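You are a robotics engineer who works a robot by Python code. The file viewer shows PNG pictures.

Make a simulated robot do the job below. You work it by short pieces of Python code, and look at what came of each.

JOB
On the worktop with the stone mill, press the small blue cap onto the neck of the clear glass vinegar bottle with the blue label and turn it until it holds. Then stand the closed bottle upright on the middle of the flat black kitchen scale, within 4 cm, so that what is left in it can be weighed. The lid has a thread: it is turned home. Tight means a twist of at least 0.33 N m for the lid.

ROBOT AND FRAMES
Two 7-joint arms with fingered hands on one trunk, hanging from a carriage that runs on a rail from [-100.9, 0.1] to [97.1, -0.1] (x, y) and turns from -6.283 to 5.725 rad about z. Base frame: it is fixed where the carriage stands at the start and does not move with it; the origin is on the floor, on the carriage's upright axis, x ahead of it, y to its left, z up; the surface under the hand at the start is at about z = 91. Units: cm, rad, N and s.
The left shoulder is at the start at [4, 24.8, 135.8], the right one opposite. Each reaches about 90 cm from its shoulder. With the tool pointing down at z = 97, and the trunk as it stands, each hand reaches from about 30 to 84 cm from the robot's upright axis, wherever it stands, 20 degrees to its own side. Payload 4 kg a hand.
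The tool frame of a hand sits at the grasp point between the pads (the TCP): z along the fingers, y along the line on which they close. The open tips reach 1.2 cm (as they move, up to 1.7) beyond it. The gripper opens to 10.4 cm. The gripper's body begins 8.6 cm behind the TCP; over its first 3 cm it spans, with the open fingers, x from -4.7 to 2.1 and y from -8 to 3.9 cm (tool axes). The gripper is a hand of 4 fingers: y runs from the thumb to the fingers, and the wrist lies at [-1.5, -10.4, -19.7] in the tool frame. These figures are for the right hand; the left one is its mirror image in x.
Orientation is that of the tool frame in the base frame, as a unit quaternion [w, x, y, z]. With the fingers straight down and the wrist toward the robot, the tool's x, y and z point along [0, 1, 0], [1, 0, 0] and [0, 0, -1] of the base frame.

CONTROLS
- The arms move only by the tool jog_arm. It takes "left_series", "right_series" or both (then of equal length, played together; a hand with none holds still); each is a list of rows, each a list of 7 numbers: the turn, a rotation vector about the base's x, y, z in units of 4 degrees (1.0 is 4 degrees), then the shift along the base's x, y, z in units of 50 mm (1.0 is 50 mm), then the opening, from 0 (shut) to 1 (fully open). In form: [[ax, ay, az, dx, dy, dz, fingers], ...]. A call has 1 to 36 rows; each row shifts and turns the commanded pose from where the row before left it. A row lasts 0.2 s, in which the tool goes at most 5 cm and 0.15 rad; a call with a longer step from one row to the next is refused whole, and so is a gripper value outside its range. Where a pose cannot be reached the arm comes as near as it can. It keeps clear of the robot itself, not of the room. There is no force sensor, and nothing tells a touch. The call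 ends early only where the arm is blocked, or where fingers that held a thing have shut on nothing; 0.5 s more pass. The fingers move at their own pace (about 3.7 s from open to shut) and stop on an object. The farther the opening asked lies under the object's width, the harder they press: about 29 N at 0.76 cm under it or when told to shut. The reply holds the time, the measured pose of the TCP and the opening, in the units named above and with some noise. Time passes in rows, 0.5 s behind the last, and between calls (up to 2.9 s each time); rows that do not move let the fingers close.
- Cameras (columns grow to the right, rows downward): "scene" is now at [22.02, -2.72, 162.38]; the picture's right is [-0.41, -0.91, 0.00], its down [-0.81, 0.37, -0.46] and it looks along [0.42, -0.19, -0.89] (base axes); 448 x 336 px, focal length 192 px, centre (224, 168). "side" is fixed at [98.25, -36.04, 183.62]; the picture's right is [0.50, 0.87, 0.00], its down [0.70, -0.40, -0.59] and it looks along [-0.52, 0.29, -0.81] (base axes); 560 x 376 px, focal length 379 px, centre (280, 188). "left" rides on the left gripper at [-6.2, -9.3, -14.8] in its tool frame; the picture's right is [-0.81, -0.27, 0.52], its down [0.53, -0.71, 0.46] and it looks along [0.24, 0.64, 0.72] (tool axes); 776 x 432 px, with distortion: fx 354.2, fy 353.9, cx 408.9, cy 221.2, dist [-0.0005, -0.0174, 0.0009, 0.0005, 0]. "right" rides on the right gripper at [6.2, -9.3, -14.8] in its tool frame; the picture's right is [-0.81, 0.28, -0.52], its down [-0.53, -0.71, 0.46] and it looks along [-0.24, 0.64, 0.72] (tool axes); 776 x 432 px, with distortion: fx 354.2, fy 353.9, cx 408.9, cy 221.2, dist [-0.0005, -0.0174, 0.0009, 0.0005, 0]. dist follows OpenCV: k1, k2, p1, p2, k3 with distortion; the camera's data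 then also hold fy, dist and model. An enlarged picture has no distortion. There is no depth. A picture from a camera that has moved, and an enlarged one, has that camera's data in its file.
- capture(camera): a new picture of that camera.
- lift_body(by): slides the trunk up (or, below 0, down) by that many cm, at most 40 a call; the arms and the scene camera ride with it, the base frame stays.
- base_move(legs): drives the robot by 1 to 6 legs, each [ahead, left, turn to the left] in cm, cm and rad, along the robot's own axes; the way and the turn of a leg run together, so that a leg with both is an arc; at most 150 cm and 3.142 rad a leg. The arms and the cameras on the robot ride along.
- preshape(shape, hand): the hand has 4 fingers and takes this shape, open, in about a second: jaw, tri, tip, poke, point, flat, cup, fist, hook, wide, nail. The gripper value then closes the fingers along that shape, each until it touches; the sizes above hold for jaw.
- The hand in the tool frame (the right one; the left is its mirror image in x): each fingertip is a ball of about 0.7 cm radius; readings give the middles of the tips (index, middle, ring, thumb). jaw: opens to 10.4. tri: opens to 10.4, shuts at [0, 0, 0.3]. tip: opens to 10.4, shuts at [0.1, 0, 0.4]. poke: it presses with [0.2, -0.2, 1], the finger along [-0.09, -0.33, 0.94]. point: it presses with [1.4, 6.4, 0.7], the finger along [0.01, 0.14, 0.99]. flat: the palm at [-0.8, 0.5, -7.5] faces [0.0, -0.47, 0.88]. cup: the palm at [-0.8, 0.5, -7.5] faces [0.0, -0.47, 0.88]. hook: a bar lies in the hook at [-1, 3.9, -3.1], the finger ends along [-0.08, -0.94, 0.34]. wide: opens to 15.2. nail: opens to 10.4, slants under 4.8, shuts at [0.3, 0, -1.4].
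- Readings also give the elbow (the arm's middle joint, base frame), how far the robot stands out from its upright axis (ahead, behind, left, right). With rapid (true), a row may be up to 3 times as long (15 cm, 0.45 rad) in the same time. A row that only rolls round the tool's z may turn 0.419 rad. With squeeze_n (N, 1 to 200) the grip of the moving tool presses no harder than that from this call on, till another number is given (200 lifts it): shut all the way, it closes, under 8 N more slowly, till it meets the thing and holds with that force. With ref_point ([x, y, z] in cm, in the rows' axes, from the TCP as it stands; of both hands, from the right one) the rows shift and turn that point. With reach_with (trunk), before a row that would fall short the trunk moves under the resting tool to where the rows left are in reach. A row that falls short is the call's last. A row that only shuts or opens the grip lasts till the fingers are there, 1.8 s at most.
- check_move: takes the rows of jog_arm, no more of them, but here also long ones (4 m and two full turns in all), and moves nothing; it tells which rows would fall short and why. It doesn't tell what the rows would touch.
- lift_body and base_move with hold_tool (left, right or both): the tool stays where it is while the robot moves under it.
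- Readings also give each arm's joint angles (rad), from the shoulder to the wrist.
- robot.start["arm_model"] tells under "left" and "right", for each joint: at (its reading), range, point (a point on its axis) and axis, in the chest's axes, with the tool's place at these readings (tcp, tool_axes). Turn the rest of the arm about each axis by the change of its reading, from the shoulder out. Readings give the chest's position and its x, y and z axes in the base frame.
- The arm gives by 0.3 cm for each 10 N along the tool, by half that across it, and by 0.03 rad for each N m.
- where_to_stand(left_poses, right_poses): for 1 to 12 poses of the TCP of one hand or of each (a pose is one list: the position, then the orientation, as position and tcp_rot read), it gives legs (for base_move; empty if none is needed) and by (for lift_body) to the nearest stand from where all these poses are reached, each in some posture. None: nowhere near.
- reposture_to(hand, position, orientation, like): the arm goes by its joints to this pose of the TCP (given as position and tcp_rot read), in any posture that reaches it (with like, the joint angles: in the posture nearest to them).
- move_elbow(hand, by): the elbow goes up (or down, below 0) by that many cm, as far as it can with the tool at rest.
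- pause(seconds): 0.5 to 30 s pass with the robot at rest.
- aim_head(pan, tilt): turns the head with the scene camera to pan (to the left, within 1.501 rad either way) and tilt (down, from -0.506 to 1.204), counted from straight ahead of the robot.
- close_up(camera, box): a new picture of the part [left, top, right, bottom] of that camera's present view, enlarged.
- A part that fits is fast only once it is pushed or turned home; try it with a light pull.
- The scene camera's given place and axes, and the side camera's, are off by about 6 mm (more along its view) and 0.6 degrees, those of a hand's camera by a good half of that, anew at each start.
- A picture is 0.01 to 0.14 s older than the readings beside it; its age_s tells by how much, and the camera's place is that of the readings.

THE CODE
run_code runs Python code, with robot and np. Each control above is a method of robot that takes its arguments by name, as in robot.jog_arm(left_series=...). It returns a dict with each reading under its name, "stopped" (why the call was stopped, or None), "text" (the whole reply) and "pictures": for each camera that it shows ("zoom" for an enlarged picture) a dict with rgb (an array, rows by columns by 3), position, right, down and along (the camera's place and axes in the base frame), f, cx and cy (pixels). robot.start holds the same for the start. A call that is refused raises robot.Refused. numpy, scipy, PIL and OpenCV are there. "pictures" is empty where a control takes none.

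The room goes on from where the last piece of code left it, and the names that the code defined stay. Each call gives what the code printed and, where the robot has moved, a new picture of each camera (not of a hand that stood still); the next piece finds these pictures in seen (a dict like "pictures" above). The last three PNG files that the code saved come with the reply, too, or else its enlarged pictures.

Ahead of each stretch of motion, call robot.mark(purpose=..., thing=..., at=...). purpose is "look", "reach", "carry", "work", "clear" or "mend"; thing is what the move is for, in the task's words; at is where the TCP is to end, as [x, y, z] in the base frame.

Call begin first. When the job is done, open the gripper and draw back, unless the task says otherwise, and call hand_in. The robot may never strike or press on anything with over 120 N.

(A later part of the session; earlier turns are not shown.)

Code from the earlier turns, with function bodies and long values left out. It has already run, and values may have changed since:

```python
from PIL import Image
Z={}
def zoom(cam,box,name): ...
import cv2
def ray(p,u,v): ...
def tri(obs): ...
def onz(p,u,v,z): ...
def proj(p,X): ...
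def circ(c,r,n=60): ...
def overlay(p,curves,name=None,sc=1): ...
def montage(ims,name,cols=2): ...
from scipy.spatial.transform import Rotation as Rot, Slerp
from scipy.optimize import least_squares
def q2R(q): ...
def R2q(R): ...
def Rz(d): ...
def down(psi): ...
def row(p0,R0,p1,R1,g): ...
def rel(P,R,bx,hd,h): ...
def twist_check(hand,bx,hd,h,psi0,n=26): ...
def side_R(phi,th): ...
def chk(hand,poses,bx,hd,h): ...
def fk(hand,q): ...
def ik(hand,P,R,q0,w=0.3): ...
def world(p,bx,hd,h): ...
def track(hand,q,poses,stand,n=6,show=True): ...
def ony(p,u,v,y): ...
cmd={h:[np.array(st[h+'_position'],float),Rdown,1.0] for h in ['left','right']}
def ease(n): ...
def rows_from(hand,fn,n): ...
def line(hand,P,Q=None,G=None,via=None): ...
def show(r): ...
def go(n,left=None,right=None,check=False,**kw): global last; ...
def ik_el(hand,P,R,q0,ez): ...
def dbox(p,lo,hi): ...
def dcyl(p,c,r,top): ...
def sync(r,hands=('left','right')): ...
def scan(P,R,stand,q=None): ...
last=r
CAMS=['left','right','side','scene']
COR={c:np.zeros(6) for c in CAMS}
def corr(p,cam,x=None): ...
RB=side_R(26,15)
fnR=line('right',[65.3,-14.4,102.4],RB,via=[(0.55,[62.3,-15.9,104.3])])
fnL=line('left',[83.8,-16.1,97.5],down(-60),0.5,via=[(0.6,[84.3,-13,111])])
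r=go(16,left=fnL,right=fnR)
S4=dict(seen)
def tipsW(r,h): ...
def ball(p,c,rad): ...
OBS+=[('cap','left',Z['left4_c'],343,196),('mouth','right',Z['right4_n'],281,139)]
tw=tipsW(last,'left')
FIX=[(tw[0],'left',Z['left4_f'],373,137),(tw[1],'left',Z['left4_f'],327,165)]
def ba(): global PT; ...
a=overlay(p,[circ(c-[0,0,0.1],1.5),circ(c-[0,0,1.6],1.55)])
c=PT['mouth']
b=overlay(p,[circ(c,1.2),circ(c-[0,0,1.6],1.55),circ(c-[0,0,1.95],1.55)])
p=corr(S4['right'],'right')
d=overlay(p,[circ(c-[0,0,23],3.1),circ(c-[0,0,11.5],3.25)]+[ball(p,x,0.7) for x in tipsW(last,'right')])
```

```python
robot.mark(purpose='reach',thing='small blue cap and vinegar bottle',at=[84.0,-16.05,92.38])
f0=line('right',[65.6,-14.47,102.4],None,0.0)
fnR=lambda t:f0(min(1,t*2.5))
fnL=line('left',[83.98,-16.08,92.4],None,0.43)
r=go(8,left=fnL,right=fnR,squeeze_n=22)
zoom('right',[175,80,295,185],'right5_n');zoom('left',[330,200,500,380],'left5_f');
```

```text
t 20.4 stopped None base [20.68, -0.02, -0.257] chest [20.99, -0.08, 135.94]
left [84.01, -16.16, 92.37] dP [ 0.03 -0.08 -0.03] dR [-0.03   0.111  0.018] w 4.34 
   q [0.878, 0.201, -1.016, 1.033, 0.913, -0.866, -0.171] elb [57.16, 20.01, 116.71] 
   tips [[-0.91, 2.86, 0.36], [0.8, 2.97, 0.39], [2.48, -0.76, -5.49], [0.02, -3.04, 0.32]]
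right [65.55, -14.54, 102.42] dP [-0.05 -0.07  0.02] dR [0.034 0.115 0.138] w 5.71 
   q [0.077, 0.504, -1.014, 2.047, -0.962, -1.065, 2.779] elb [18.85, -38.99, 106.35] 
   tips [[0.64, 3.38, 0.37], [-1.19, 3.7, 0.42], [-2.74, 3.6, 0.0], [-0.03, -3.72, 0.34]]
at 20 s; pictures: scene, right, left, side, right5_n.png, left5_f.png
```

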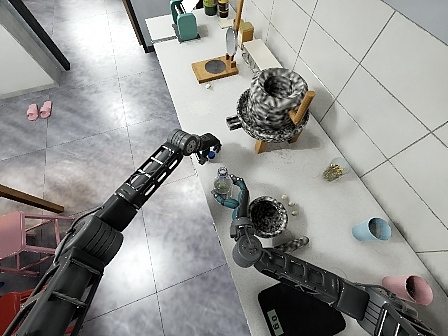

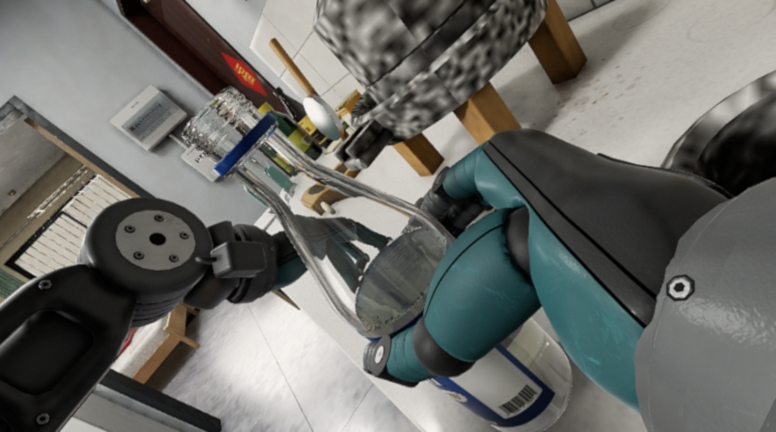

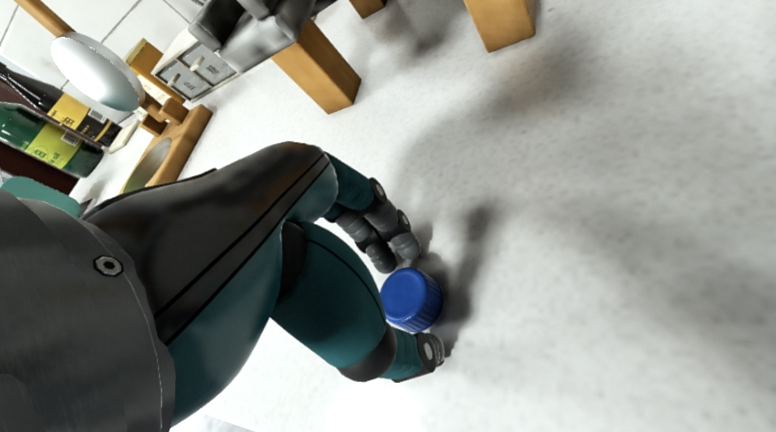

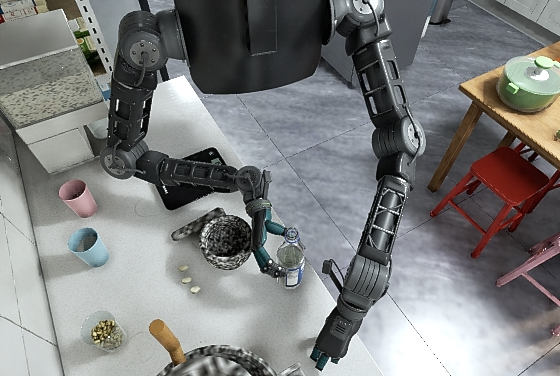

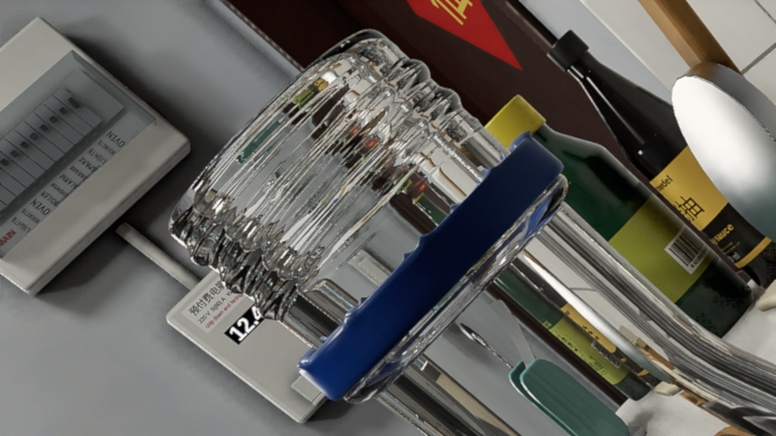

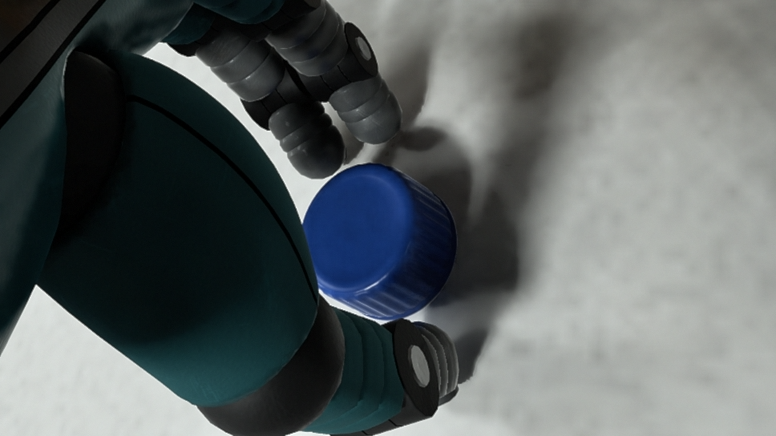

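```python
S5=dict(seen);r5=last
p=corr(Z['left5_f'],'left');c=PT['cap']
a=overlay(p,[ball(p,x,0.7) for x in tipsW(last,'left')[[0,1,3]]]+[circ(c-[0,0,0.1],1.5),circ(c-[0,0,1.6],1.57)])
p=corr(Z['right5_n'],'right');c=PT['mouth']
b=overlay(p,[circ(c,1.2),circ(c-[0,0,1.6],1.55),circ(c-[0,0,1.95],1.55)])
p=corr(zoom('side',[260,215,322,277],'side5_n'),'side');d=overlay(p,[circ(c,1.2),circ(c-[0,0,1.6],1.55)])
p=corr(zoom('scene',[185,135,255,205],'scene5'),'scene');e=overlay(p,[circ(c,1.2),circ(PT['cap'],1.5)])
montage([a,b,d,e],'ov.png')
```

```text
at 20 s; pictures: side5_n.png, scene5.png, ov.png
```

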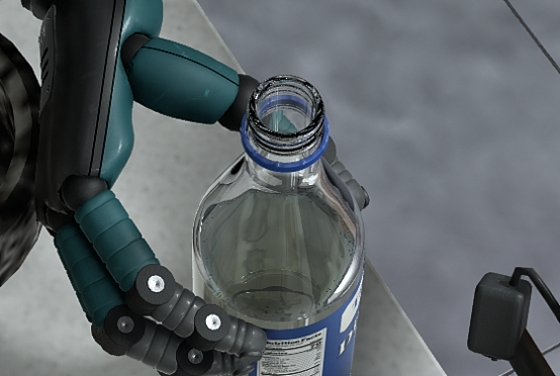

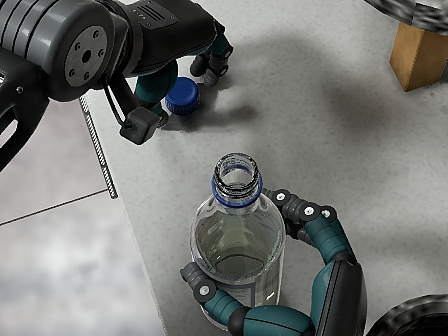

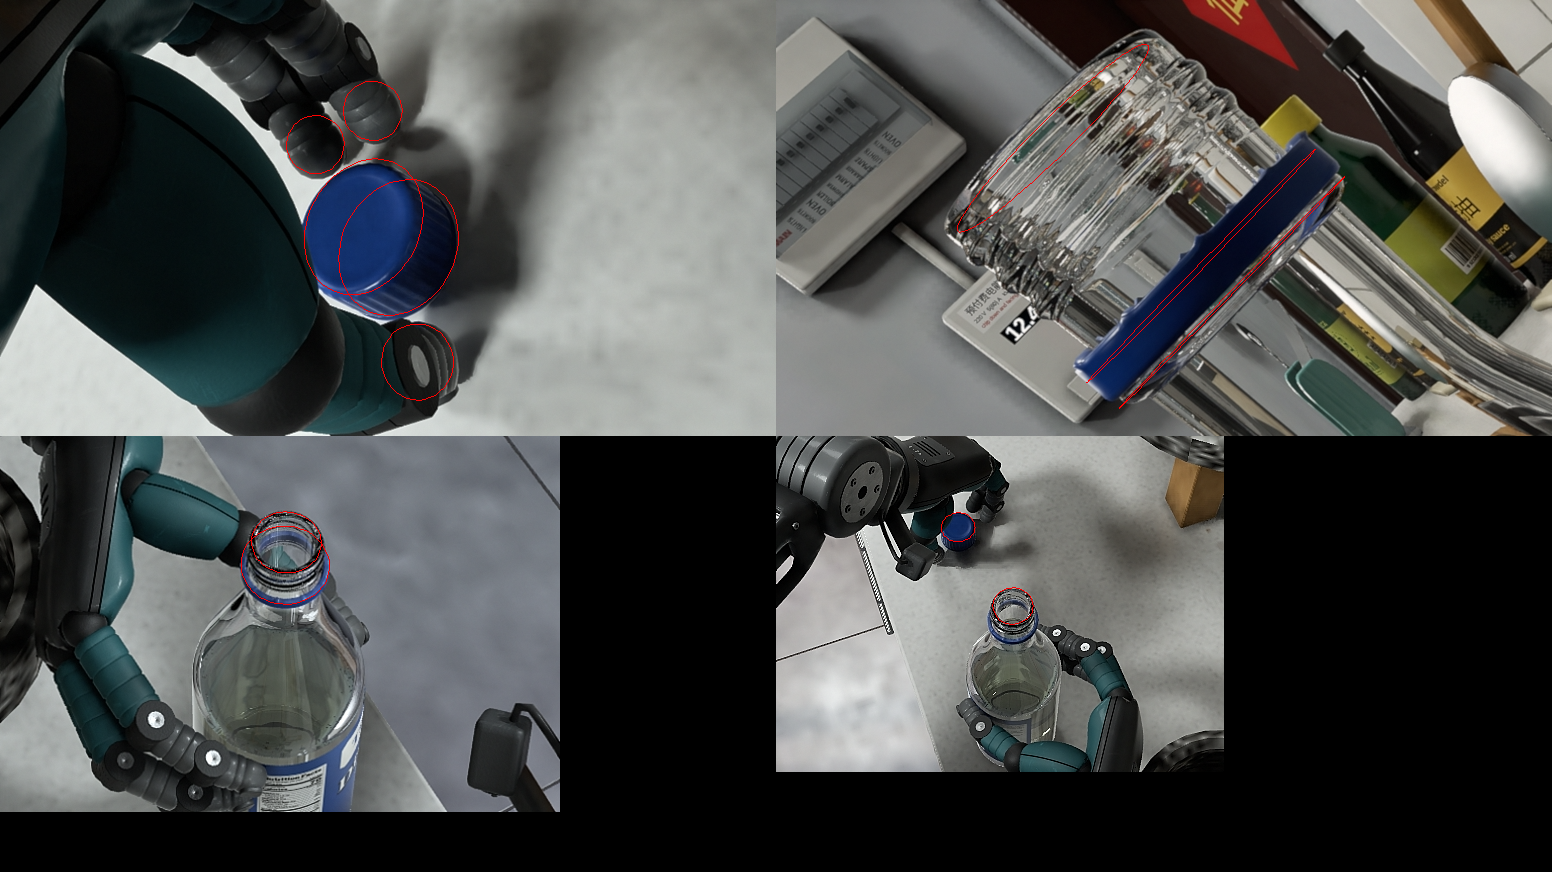

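```python
robot.mark(purpose='reach',thing='small blue cap',at=[84.0,-16.1,92.38])
r=go(1,left=line('left',cmd['left'][0],None,0.0),squeeze_n=29)
zoom('left',[330,200,500,380],'left6_f');
```

```text
t 22.1 stopped None base [20.68, -0.02, -0.257] chest [20.99, -0.08, 135.94]
left [84.02, -16.14, 92.38] dP [ 0.04 -0.06 -0.02] dR [-0.03   0.111  0.018] w 2.26 
   q [0.878, 0.201, -1.016, 1.035, 0.913, -0.866, -0.171] elb [57.18, 20.03, 116.58] 
   tips [[-0.87, 1.8, 0.34], [0.85, 2.09, 0.43], [2.43, -0.71, -6.19], [0.0, -1.89, 0.33]]
right [65.54, -14.54, 102.43] dP [-0.06 -0.07  0.03] dR [0.034 0.115 0.138] w 5.3 
   q [0.077, 0.503, -1.014, 2.046, -0.963, -1.066, 2.777] elb [18.85, -38.99, 106.35] 
   tips [[0.64, 3.38, 0.37], [-1.1, 3.56, 0.45], [-2.81, 3.46, 0.0], [-0.03, -3.72, 0.34]]
at 22 s; pictures: scene, right, left, side, left6_f.png
```

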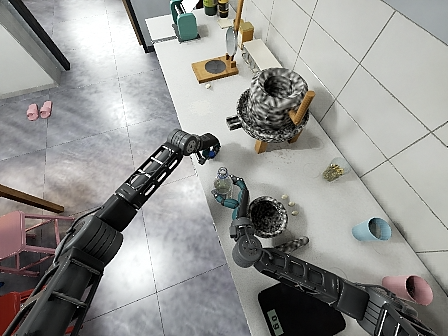

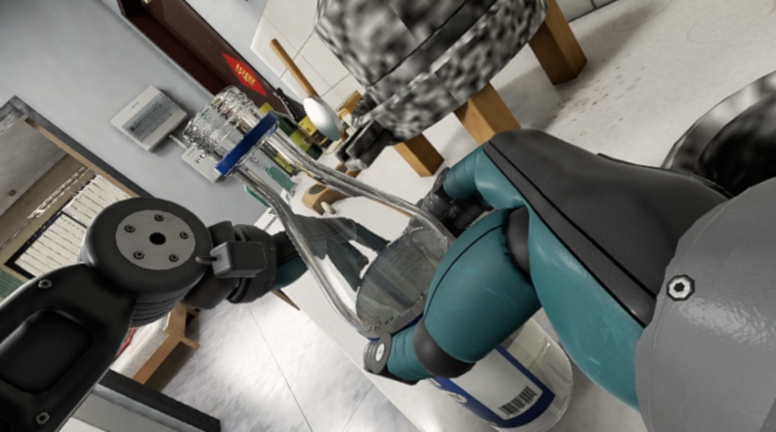

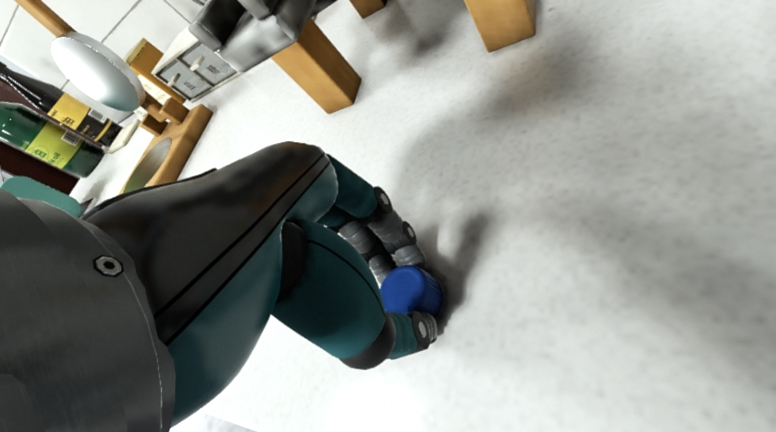

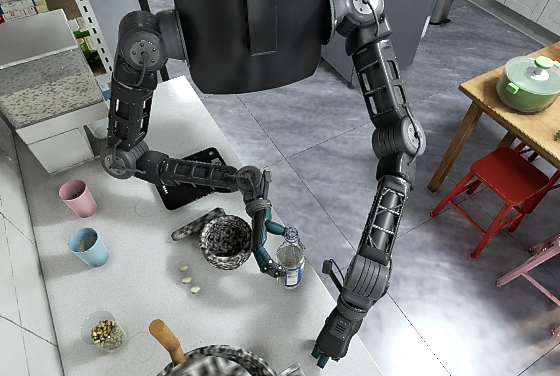

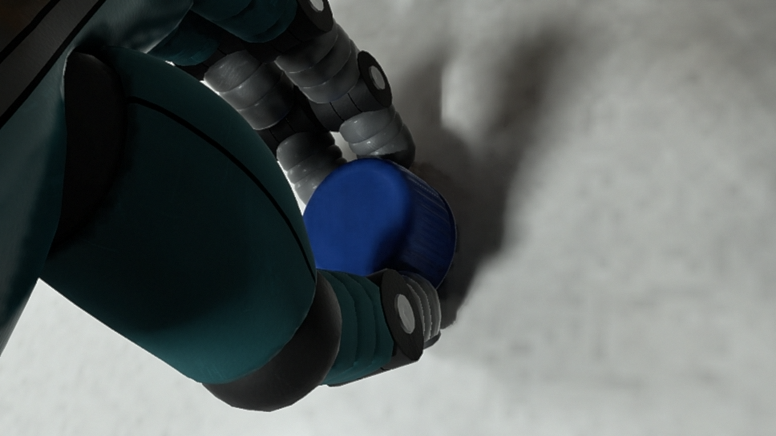

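```python
def carry(psi):
    f=line('left',[65.26,-14.58,116.6],via=[(0.42,[83.5,-16,111]),(0.72,[74.5,-15.3,119.5])])
    return lambda t:(f(t)[0],down(-60+(psi+60)*np.clip((t-0.15)/0.85,0,1)),0.0)
for psi in [45,60,75,90]:
    rows,end=rows_from('left',carry(psi),24)
    rows+=[[0,0,-7.5,0,0,0,0]]*12
    print(psi,robot.check_move(left_series=rows)['text'].split('\n')[0][:230])
q=track('left',np.array(last['left_joint angles']),[carry(60)(t)[:2] for t in np.linspace(0.1,1,10)],(21,-15,0.2),2)
```

```text
45 left hand would fall short: row 35, 36 (row 35: joint 6, 7 at its end (1 is at the shoulder); short by 0.2 cm and 0.454 rad; another posture of the arm reaches the last pose; with reach_with the robot looks for a place from which 
60 left hand would fall short: row 35, 36 (row 35: joint 6, 7 at its end (1 is at the shoulder); short by 0.2 cm and 0.209 rad; another posture of the arm reaches the last pose; with reach_with the robot looks for a place from which 
75 left hand would fall short: row 36 (row 36: joint 6, 7 at its end (1 is at the shoulder); short by 0.2 cm and 0.454 rad; another posture of the arm reaches the last pose; with reach_with the robot looks for a place from which the 
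90 left hand would fall short: row 36 (row 36: joint 6, 7 at its end (1 is at the shoulder); short by 0.2 cm and 0.209 rad; another posture of the arm reaches the last pose; with reach_with the robot looks for a place from which the 
[ 0.92  0.25 -1.    1.17  0.9  -0.97 -0.09] 0.0 elb [ 58.  22. 118.] wr [ 80.  -6. 117.]
[ 0.95  0.28 -0.98  1.29  0.8  -1.08  0.13] 0.0 elb [ 59.  22. 119.] wr [ 79.  -7. 122.]
[ 0.97  0.27 -0.96  1.39  0.63 -1.24  0.46] 0.0 elb [ 59.  22. 119.] wr [ 77.  -8. 126.]
[ 1.01  0.22 -0.95  1.44  0.5  -1.41  0.72] 0.0 elb [ 60.  20. 120.] wr [ 75. -10. 130.]
[ 1.06  0.17 -0.95  1.47  0.4  -1.63  0.95] 0.0 elb [ 60.  18. 122.] wr [ 72. -13. 134.]
[ 1.09  0.1  -0.94  1.53  0.32 -1.88  1.18] 0.0 elb [ 60.  16. 122.] wr [ 68. -15. 137.]
[ 1.34  0.16 -1.23  1.57  0.65 -2.01  1.65] 0.01 elb [ 63.  17. 130.] wr [ 65. -17. 139.]
[ 1.59  0.14 -1.51  1.56  1.04 -2.01  2.09] 0.0 elb [ 63.  16. 137.] wr [ 62. -19. 139.]
[ 1.72  0.07 -1.67  1.53  1.33 -2.01  2.44] 0.0 elb [ 62.  14. 141.] wr [ 60. -21. 138.]
[ 1.76  0.01 -1.75  1.51  1.54 -2.01  2.75] 0.0 elb [ 61.  12. 142.] wr [ 59. -23. 136.]
at 22 s; pictures: scene, side
```

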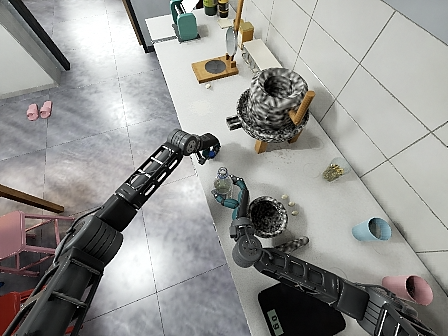

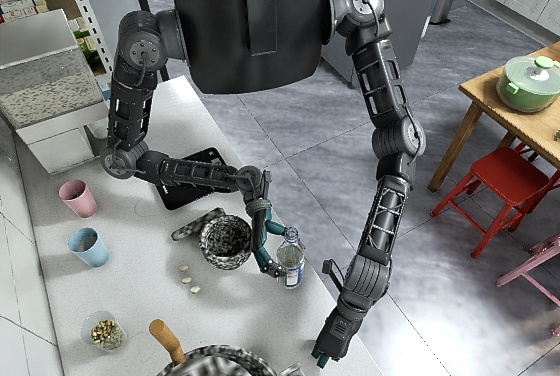

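```python
robot.mark(purpose='carry',thing='small blue cap',at=[65.26,-14.58,116.6])
r=go(22,left=carry(65))
zoom('right',[130,35,300,185],'right7_n');zoom('left',[360,240,520,390],'left7_n');
```

```text
t 27.0 stopped None base [20.68, -0.02, -0.257] chest [20.98, -0.09, 135.88]
left [65.3, -14.61, 116.59] dP [ 0.04 -0.03 -0.01] dR [ 0.087 -0.137 -0.294] w 2.02 
   q [1.815, -0.028, -1.812, 1.471, 1.635, -1.974, 2.805] elb [60.7, 11.06, 142.71] 
   tips [[-0.98, 1.81, 0.41], [0.99, 1.92, 0.34], [2.55, -0.41, -6.6], [-0.15, -1.82, 0.27]]
right [65.53, -14.54, 102.43] dP [-0.07 -0.07  0.03] dR [0.034 0.115 0.138] w 5.26 
   q [0.077, 0.503, -1.012, 2.049, -0.96, -1.066, 2.775] elb [19.05, -39.01, 106.13] 
   tips [[0.59, 3.27, 0.36], [-1.1, 3.56, 0.45], [-2.62, 3.41, 0.02], [-0.03, -3.72, 0.34]]
at 27 s; pictures: scene, left, side, right7_n.png, left7_n.png
```

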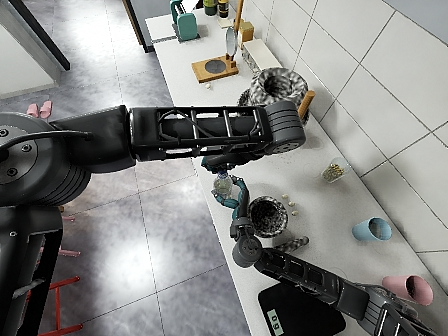

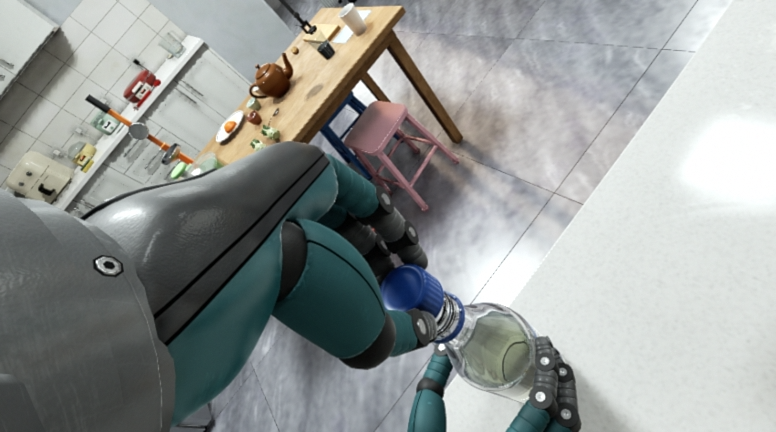

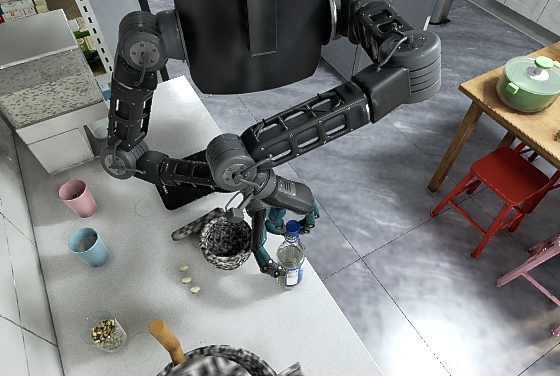

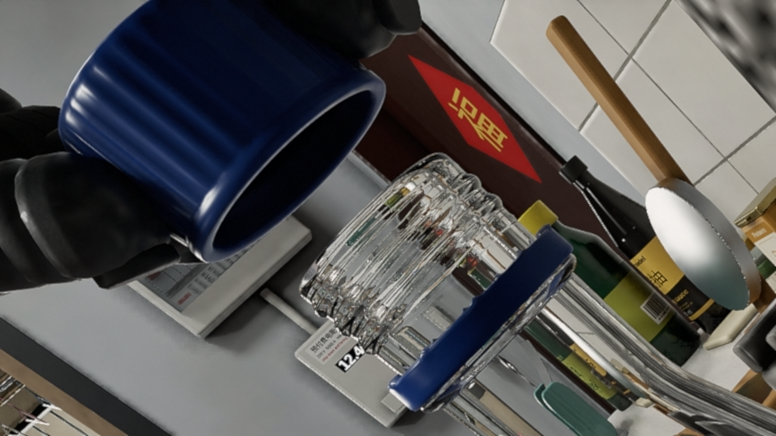

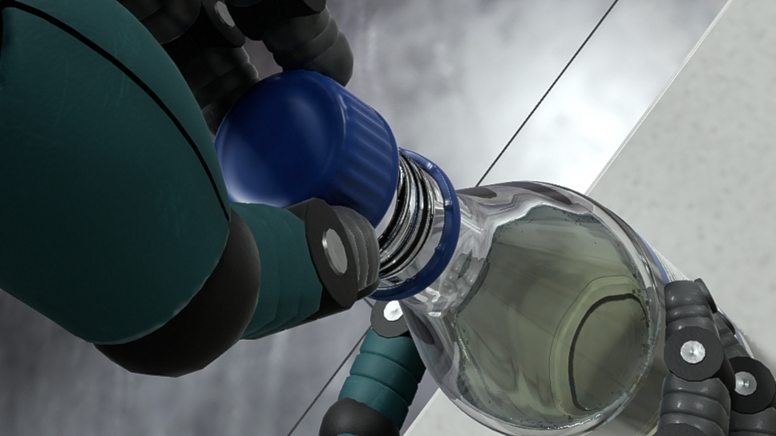

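```python
def look_at(cam,C,half=3.2,px=700,box_scale=1.0):
    """upright, undistorted view of the area round C from a close-up"""
    p0=corr(robot.capture(camera=cam)['pictures'][cam],cam)
    o=p0['position'];d=np.array(C)-o;L=np.linalg.norm(d);d/=L
    rt=np.cross(d,[0,0,1]);rt/=np.linalg.norm(rt);dn=np.cross(d,rt)
    t=np.linspace(0,2*np.pi,20)[:,None];uv=proj(p0,C+half*box_scale*(np.cos(t)*rt+np.sin(t)*dn));H,W=p0['rgb'].shape[:2]
    box=[max(0,int(uv[:,0].min())),max(0,int(uv[:,1].min())),min(W,int(uv[:,0].max())+1),min(H,int(uv[:,1].max())+1)]
    p=corr(robot.close_up(camera=cam,box=box)['pictures']['zoom'],cam)
    v={'position':p['position'],'right':rt,'down':dn,'along':d,'f':px/2/half*L,'cx':px/2,'cy':px/2}
    uu,vv=np.meshgrid(np.arange(px)+.5,np.arange(px)+.5)
    X=v['position']+d+((uu-px/2)/v['f'])[...,None]*rt+((vv-px/2)/v['f'])[...,None]*dn
    m=(proj(p,X.reshape(-1,3))-0.5).reshape(px,px,2).astype(np.float32)
    im=cv2.remap(p['rgb'],m[...,0],m[...,1],cv2.INTER_CUBIC)
    v['rgb']=(255*(im/255.)**0.7).astype(np.uint8);return v
M=PT['mouth'].copy()
V={c:look_at(c,M+[0,0,0.4]) for c in ['right','left','side']}
T=np.array(last['left_position'])
cur=[circ(M,1.2),circ(M-[0,0,1.6],1.55),circ(M-[0,0,1.95],1.55),circ(T+[0,0,0.12],1.5),circ(T-[0,0,1.38],1.57)]
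montage([overlay(V[c],cur) for c in V],'ov.png',3)
for c in V:print(c,V[c]['right'],V[c]['along'])
```

```text
right [-0.181 -0.984  0.   ] [ 0.973 -0.179  0.144]
left [ 0.985  0.171 -0.   ] [-0.094  0.542 -0.835]
side [ 0.549  0.836 -0.   ] [-0.415  0.272 -0.868]
at 27 s; pictures: none, as the robot has not moved
```

View /workdir/runs/start0/ov.png

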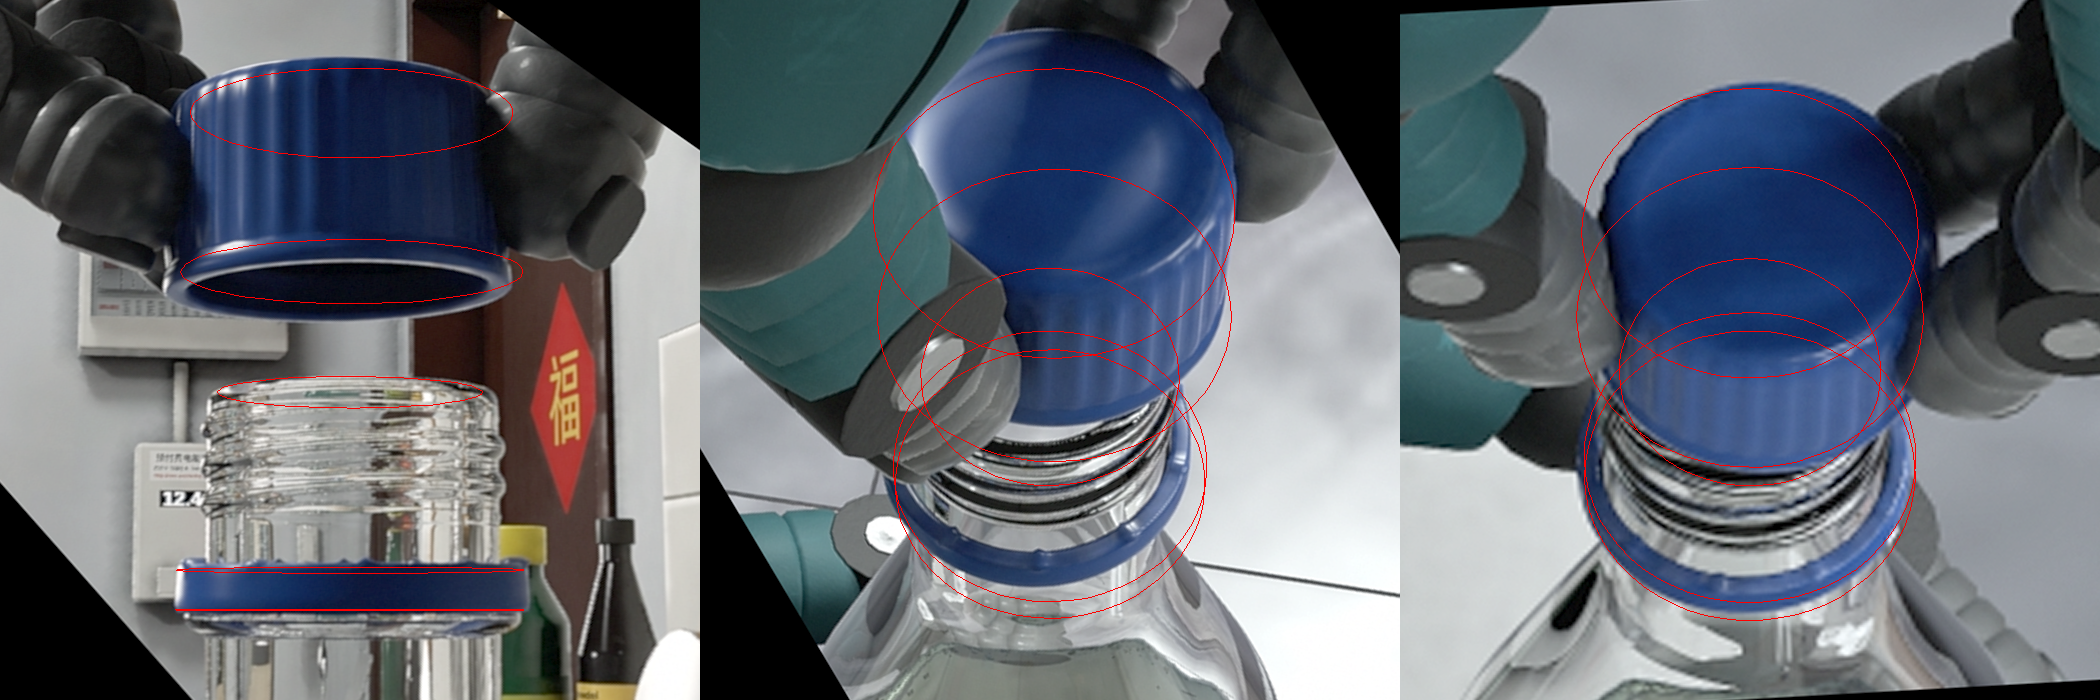

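```python
C=np.array([65.33,-14.46,115.12])
v=look_at('right',C+[0,0,0.4],half=1.9,px=1000)
def circn(c,r,tilt,dz=0):
    n=np.array([tilt[0],tilt[1],1.]);n/=np.linalg.norm(n);Rr=Rot.from_rotvec(np.cross([0,0,1],n));return np.array(c)+Rr.apply(circ([0,0,dz],r))
ims=[Image.fromarray(v['rgb']).crop((0,130,1000,760))]
for tl in [(0,0),(0.028,0.018)]:
    ims.append(overlay(v,[circn(C,1.59,tl,0.03),circn(C,1.38,tl),circn(C,1.47,tl,1.55)]).crop((0,130,1000,760)))
montage(ims,'ov2.png',2)
```

```text
at 27 s; pictures: ov2.png
```

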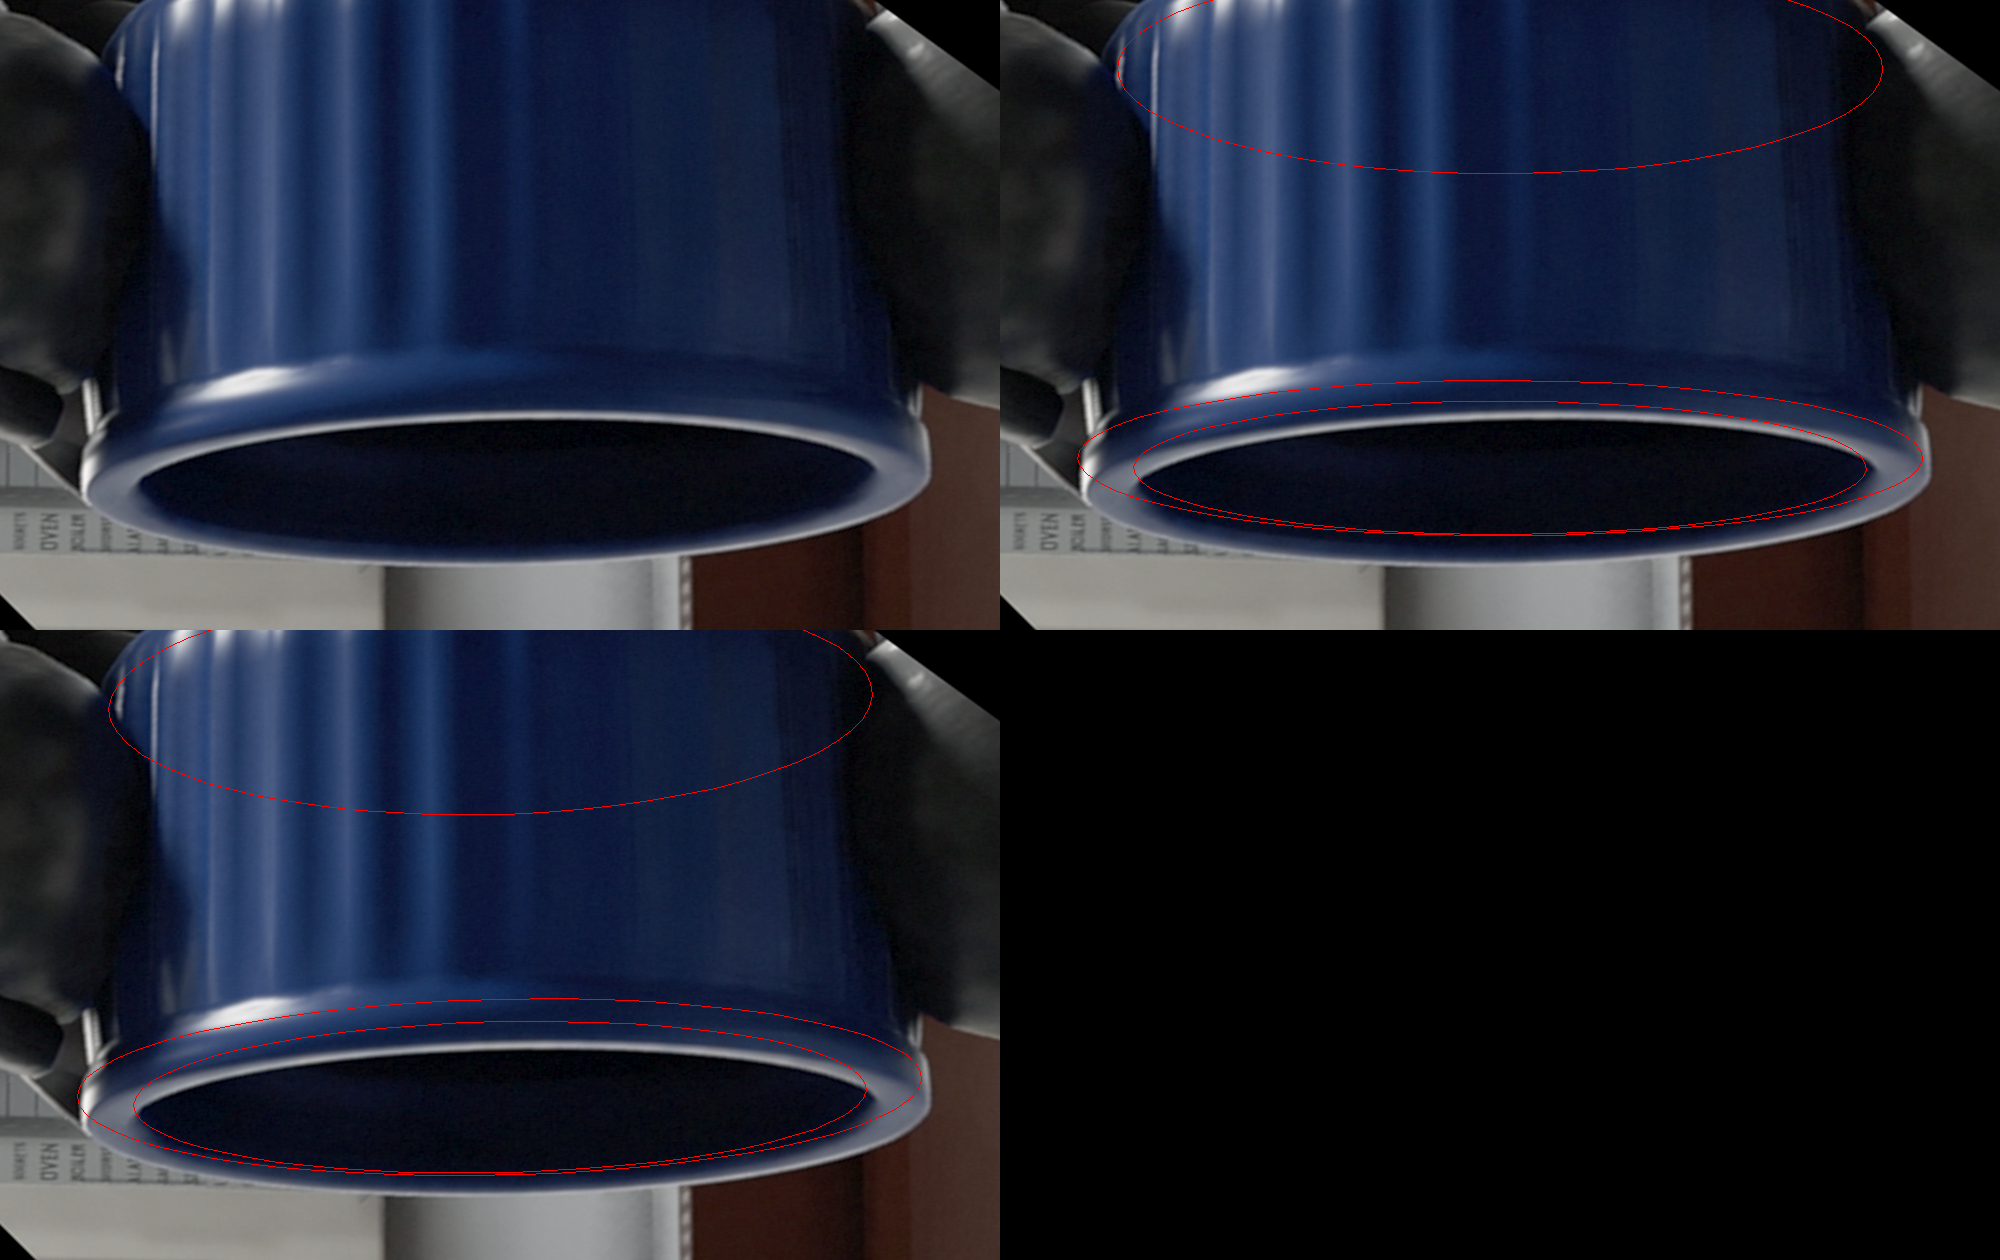

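View /workdir/runs/start0/ov2.png

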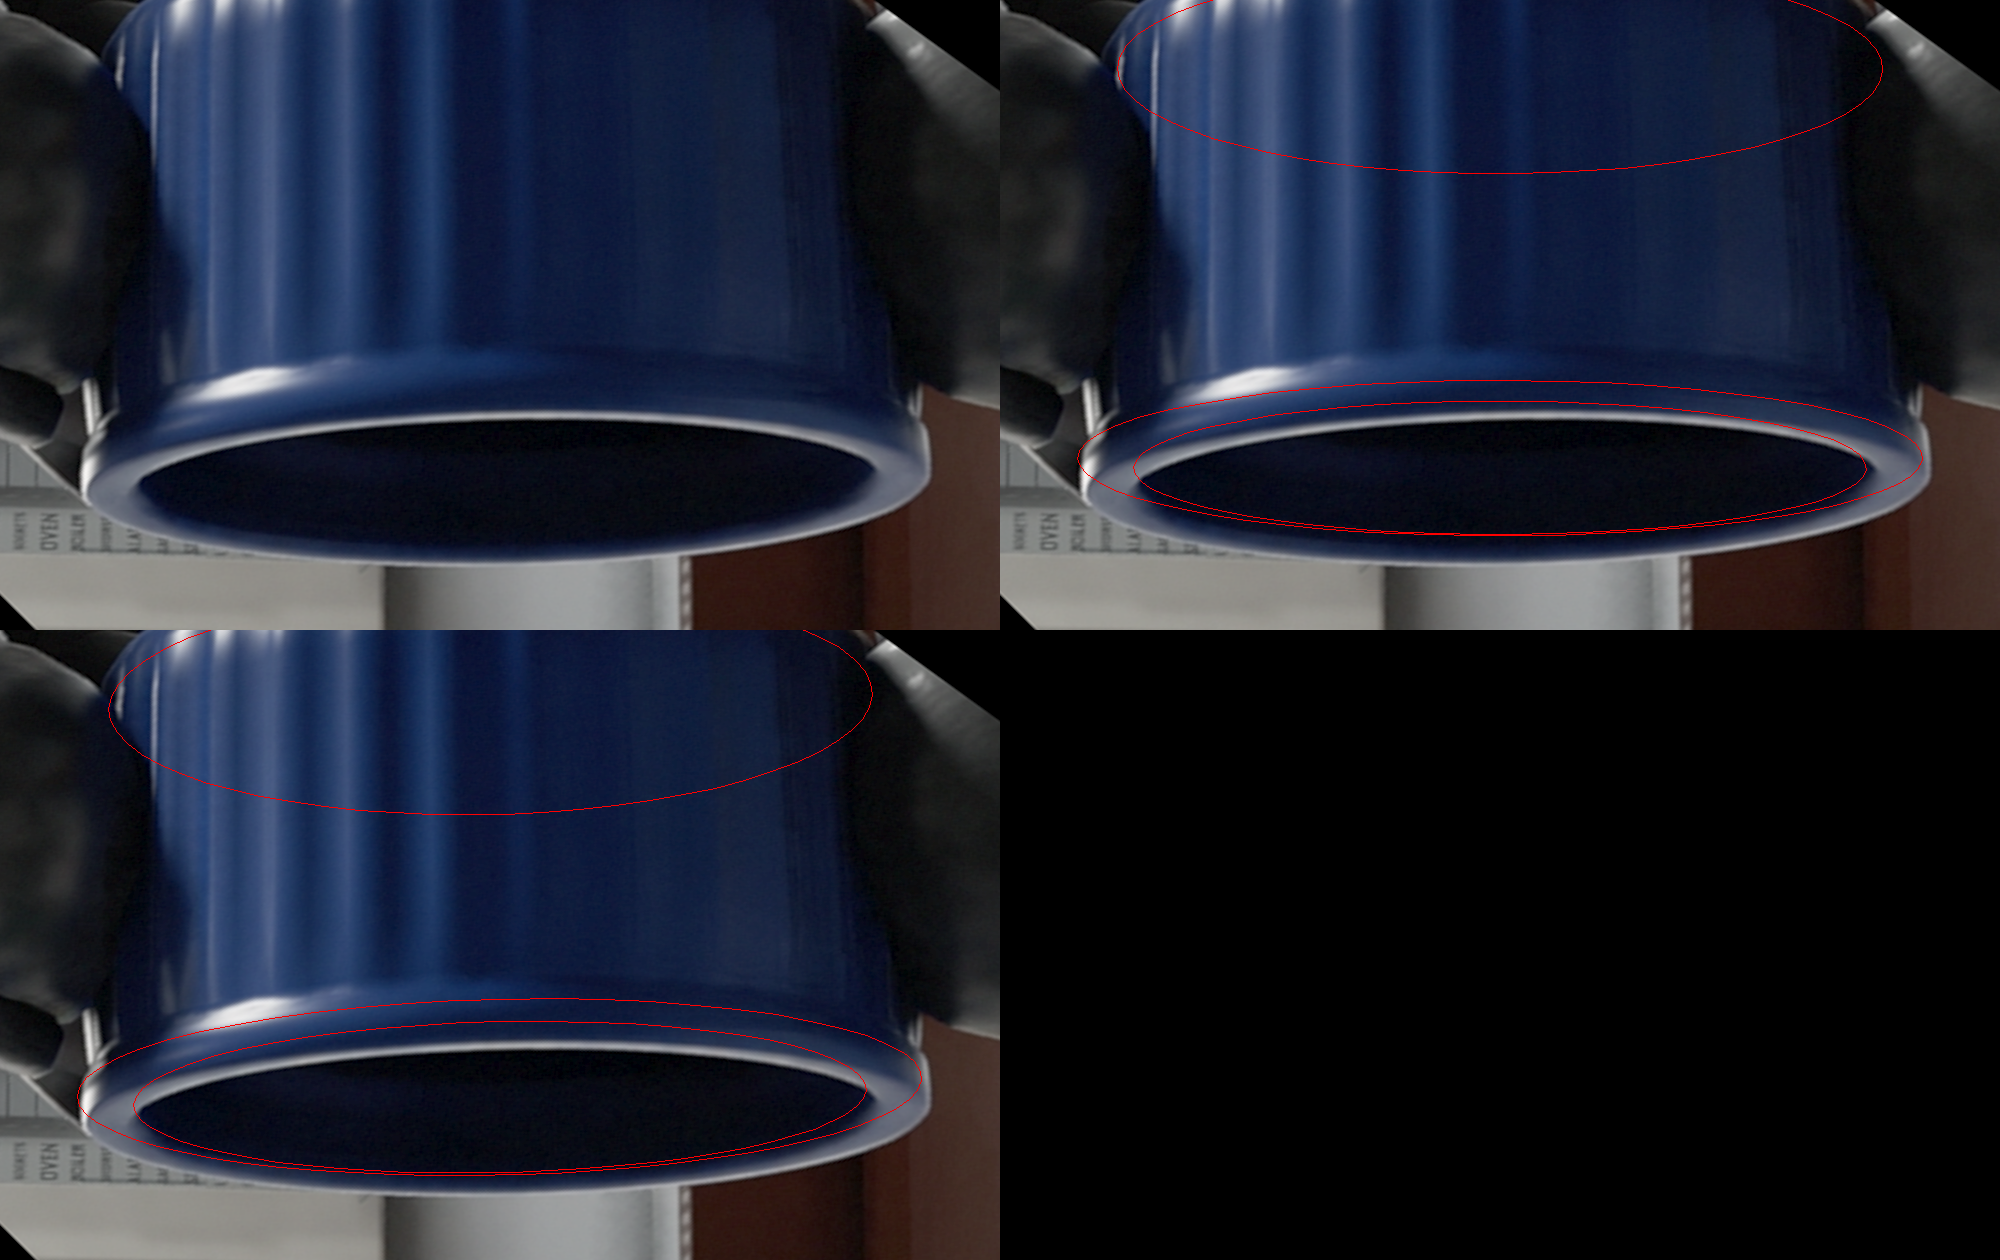

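```python
# cap frame: bottom centre and axis, expressed against the commanded tool pose
capB=np.array([M[0]+0.07,M[1]+0.12,115.06])
off=cmd['left'][1].inv().apply(capB-cmd['left'][0]);print(off)
Rfix=Rot.from_rotvec(np.cross([0.004,0.025,1],[0,0,1]))*cmd['left'][1]
def cap_pose(psi,zb,dxy=(0,0)):
    R=Rz(psi-65)*Rfix;return np.array([M[0]+dxy[0],M[1]+dxy[1],zb])-R.apply(off),R
Pa,Ra=cap_pose(65,114.6);Pb,_=cap_pose(65,113.45)
f0=line('left',Pb,Ra,via=[(0.3,Pa)])
robot.mark(purpose='carry',thing='small blue cap',at=Pb.tolist())
r=go(7,left=lambda t:(f0(t)[0],f0(min(1,t/0.3))[1],0.0))
def views(name,cams=('right','left','side'),dz=-0.3,half=3.2,px=600):
    V={c:look_at(c,M+[0,0,dz],half=half,px=px) for c in cams}
    montage([overlay(V[c],[circ(M-[0,0,1.6],1.55)]) for c in V],name,len(cams));return V
V8=views('v8.png')
```

```text
[-0.015  0.134  1.54 ]
t 28.6 stopped None base [20.68, -0.02, -0.257] chest [20.92, -0.13, 135.81]
left [65.14, -14.84, 114.93] dP [-0.044 -0.102 -0.056] dR [-0.027 -0.313 -0.298] w 2.12 
   q [1.763, -0.045, -1.81, 1.45, 1.588, -1.993, 2.81] elb [60.62, 10.52, 141.33] 
   tips [[-0.65, 1.8, 0.35], [0.96, 1.87, 0.32], [2.55, -0.41, -6.6], [-0.01, -1.76, 0.31]]
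right [65.54, -14.55, 102.43] dP [-0.06 -0.08  0.03] dR [0.034 0.115 0.138] w 5.26 
   q [0.077, 0.503, -1.012, 2.047, -0.962, -1.066, 2.777] elb [19.2, -39.01, 106.39] 
   tips [[0.59, 3.27, 0.36], [-1.1, 3.56, 0.45], [-2.62, 3.41, 0.02], [-0.03, -3.72, 0.34]]
at 29 s; pictures: scene, left, side, v8.png
```

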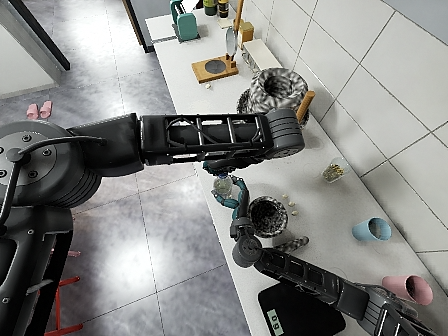

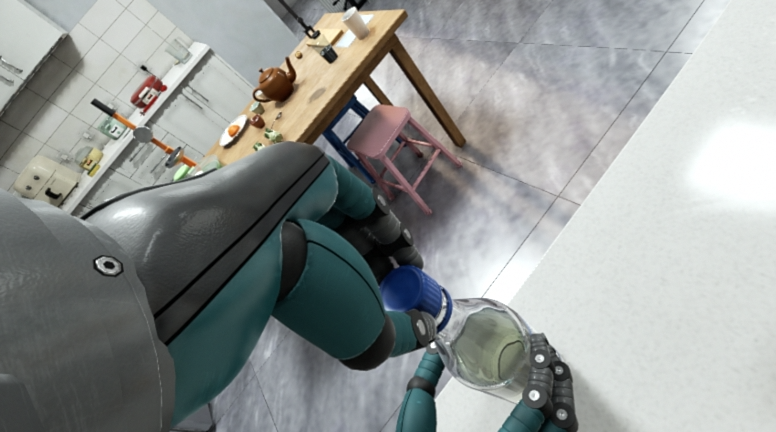

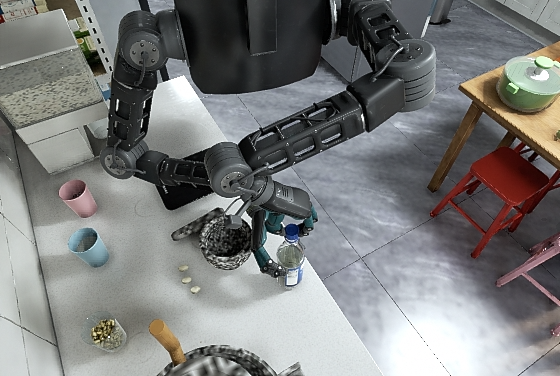

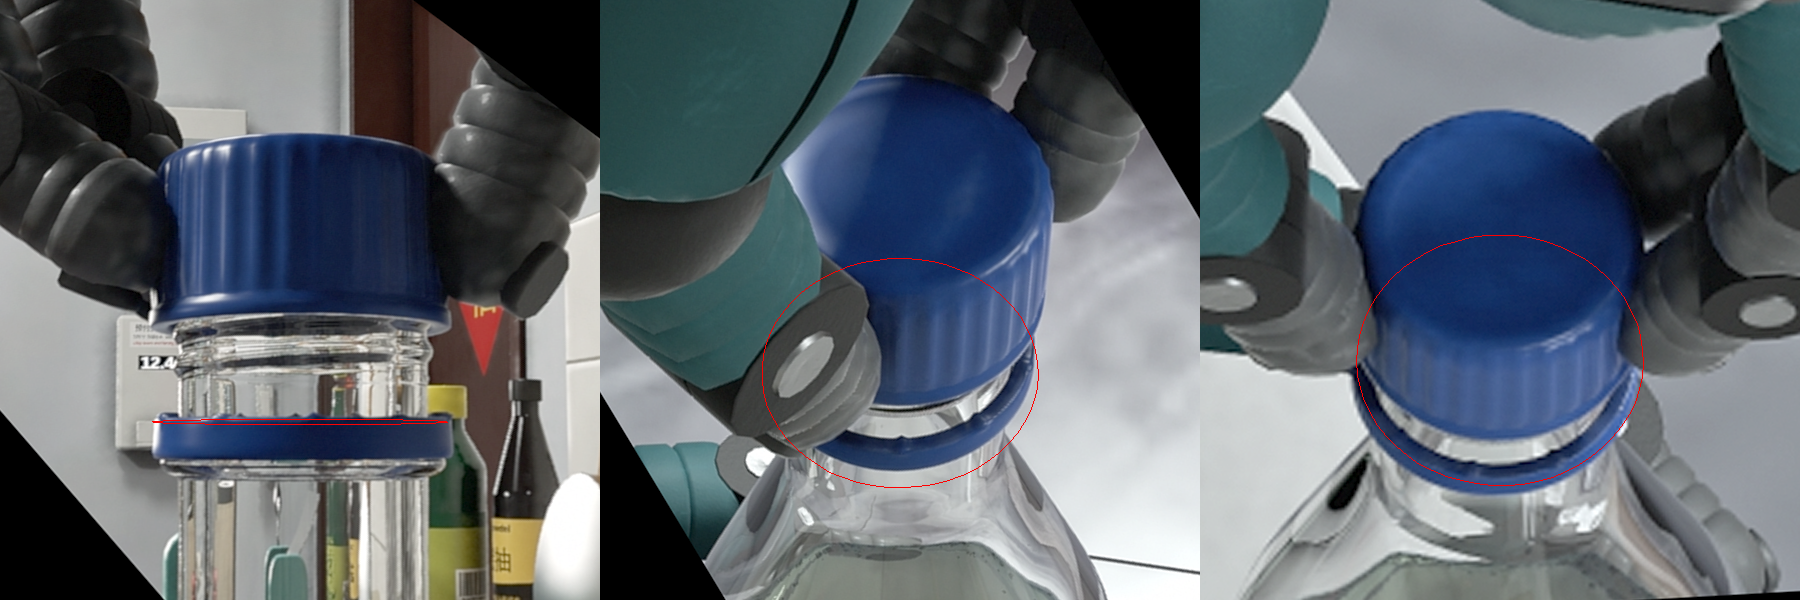

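```python
Pb,Rb=cap_pose(65,112.8)
robot.mark(purpose='work',thing='small blue cap',at=Pb.tolist())
r=go(4,left=line('left',Pb,Rb))
V9=views('v9.png')
```

```text
t 29.7 stopped None base [20.68, -0.02, -0.257] chest [21.06, -0.06, 135.89]
left [65.19, -14.79, 114.4] dP [ 0.006 -0.052  0.064] dR [-0.052 -0.425 -0.299] w 2.09 
   q [1.738, -0.045, -1.796, 1.447, 1.564, -2.005, 2.813] elb [61.05, 10.42, 140.69] 
   tips [[-0.92, 1.85, 0.37], [1.04, 1.89, 0.38], [2.55, -0.41, -6.6], [0.13, -1.78, 0.24]]
right [65.56, -14.55, 102.44] dP [-0.04 -0.08  0.04] dR [0.034 0.115 0.138] w 5.25 
   q [0.077, 0.503, -1.012, 2.049, -0.96, -1.066, 2.773] elb [19.23, -39.07, 106.28] 
   tips [[0.59, 3.27, 0.36], [-1.1, 3.56, 0.45], [-2.62, 3.41, 0.02], [-0.03, -3.72, 0.34]]
at 30 s; pictures: scene, left, side, v9.png
```

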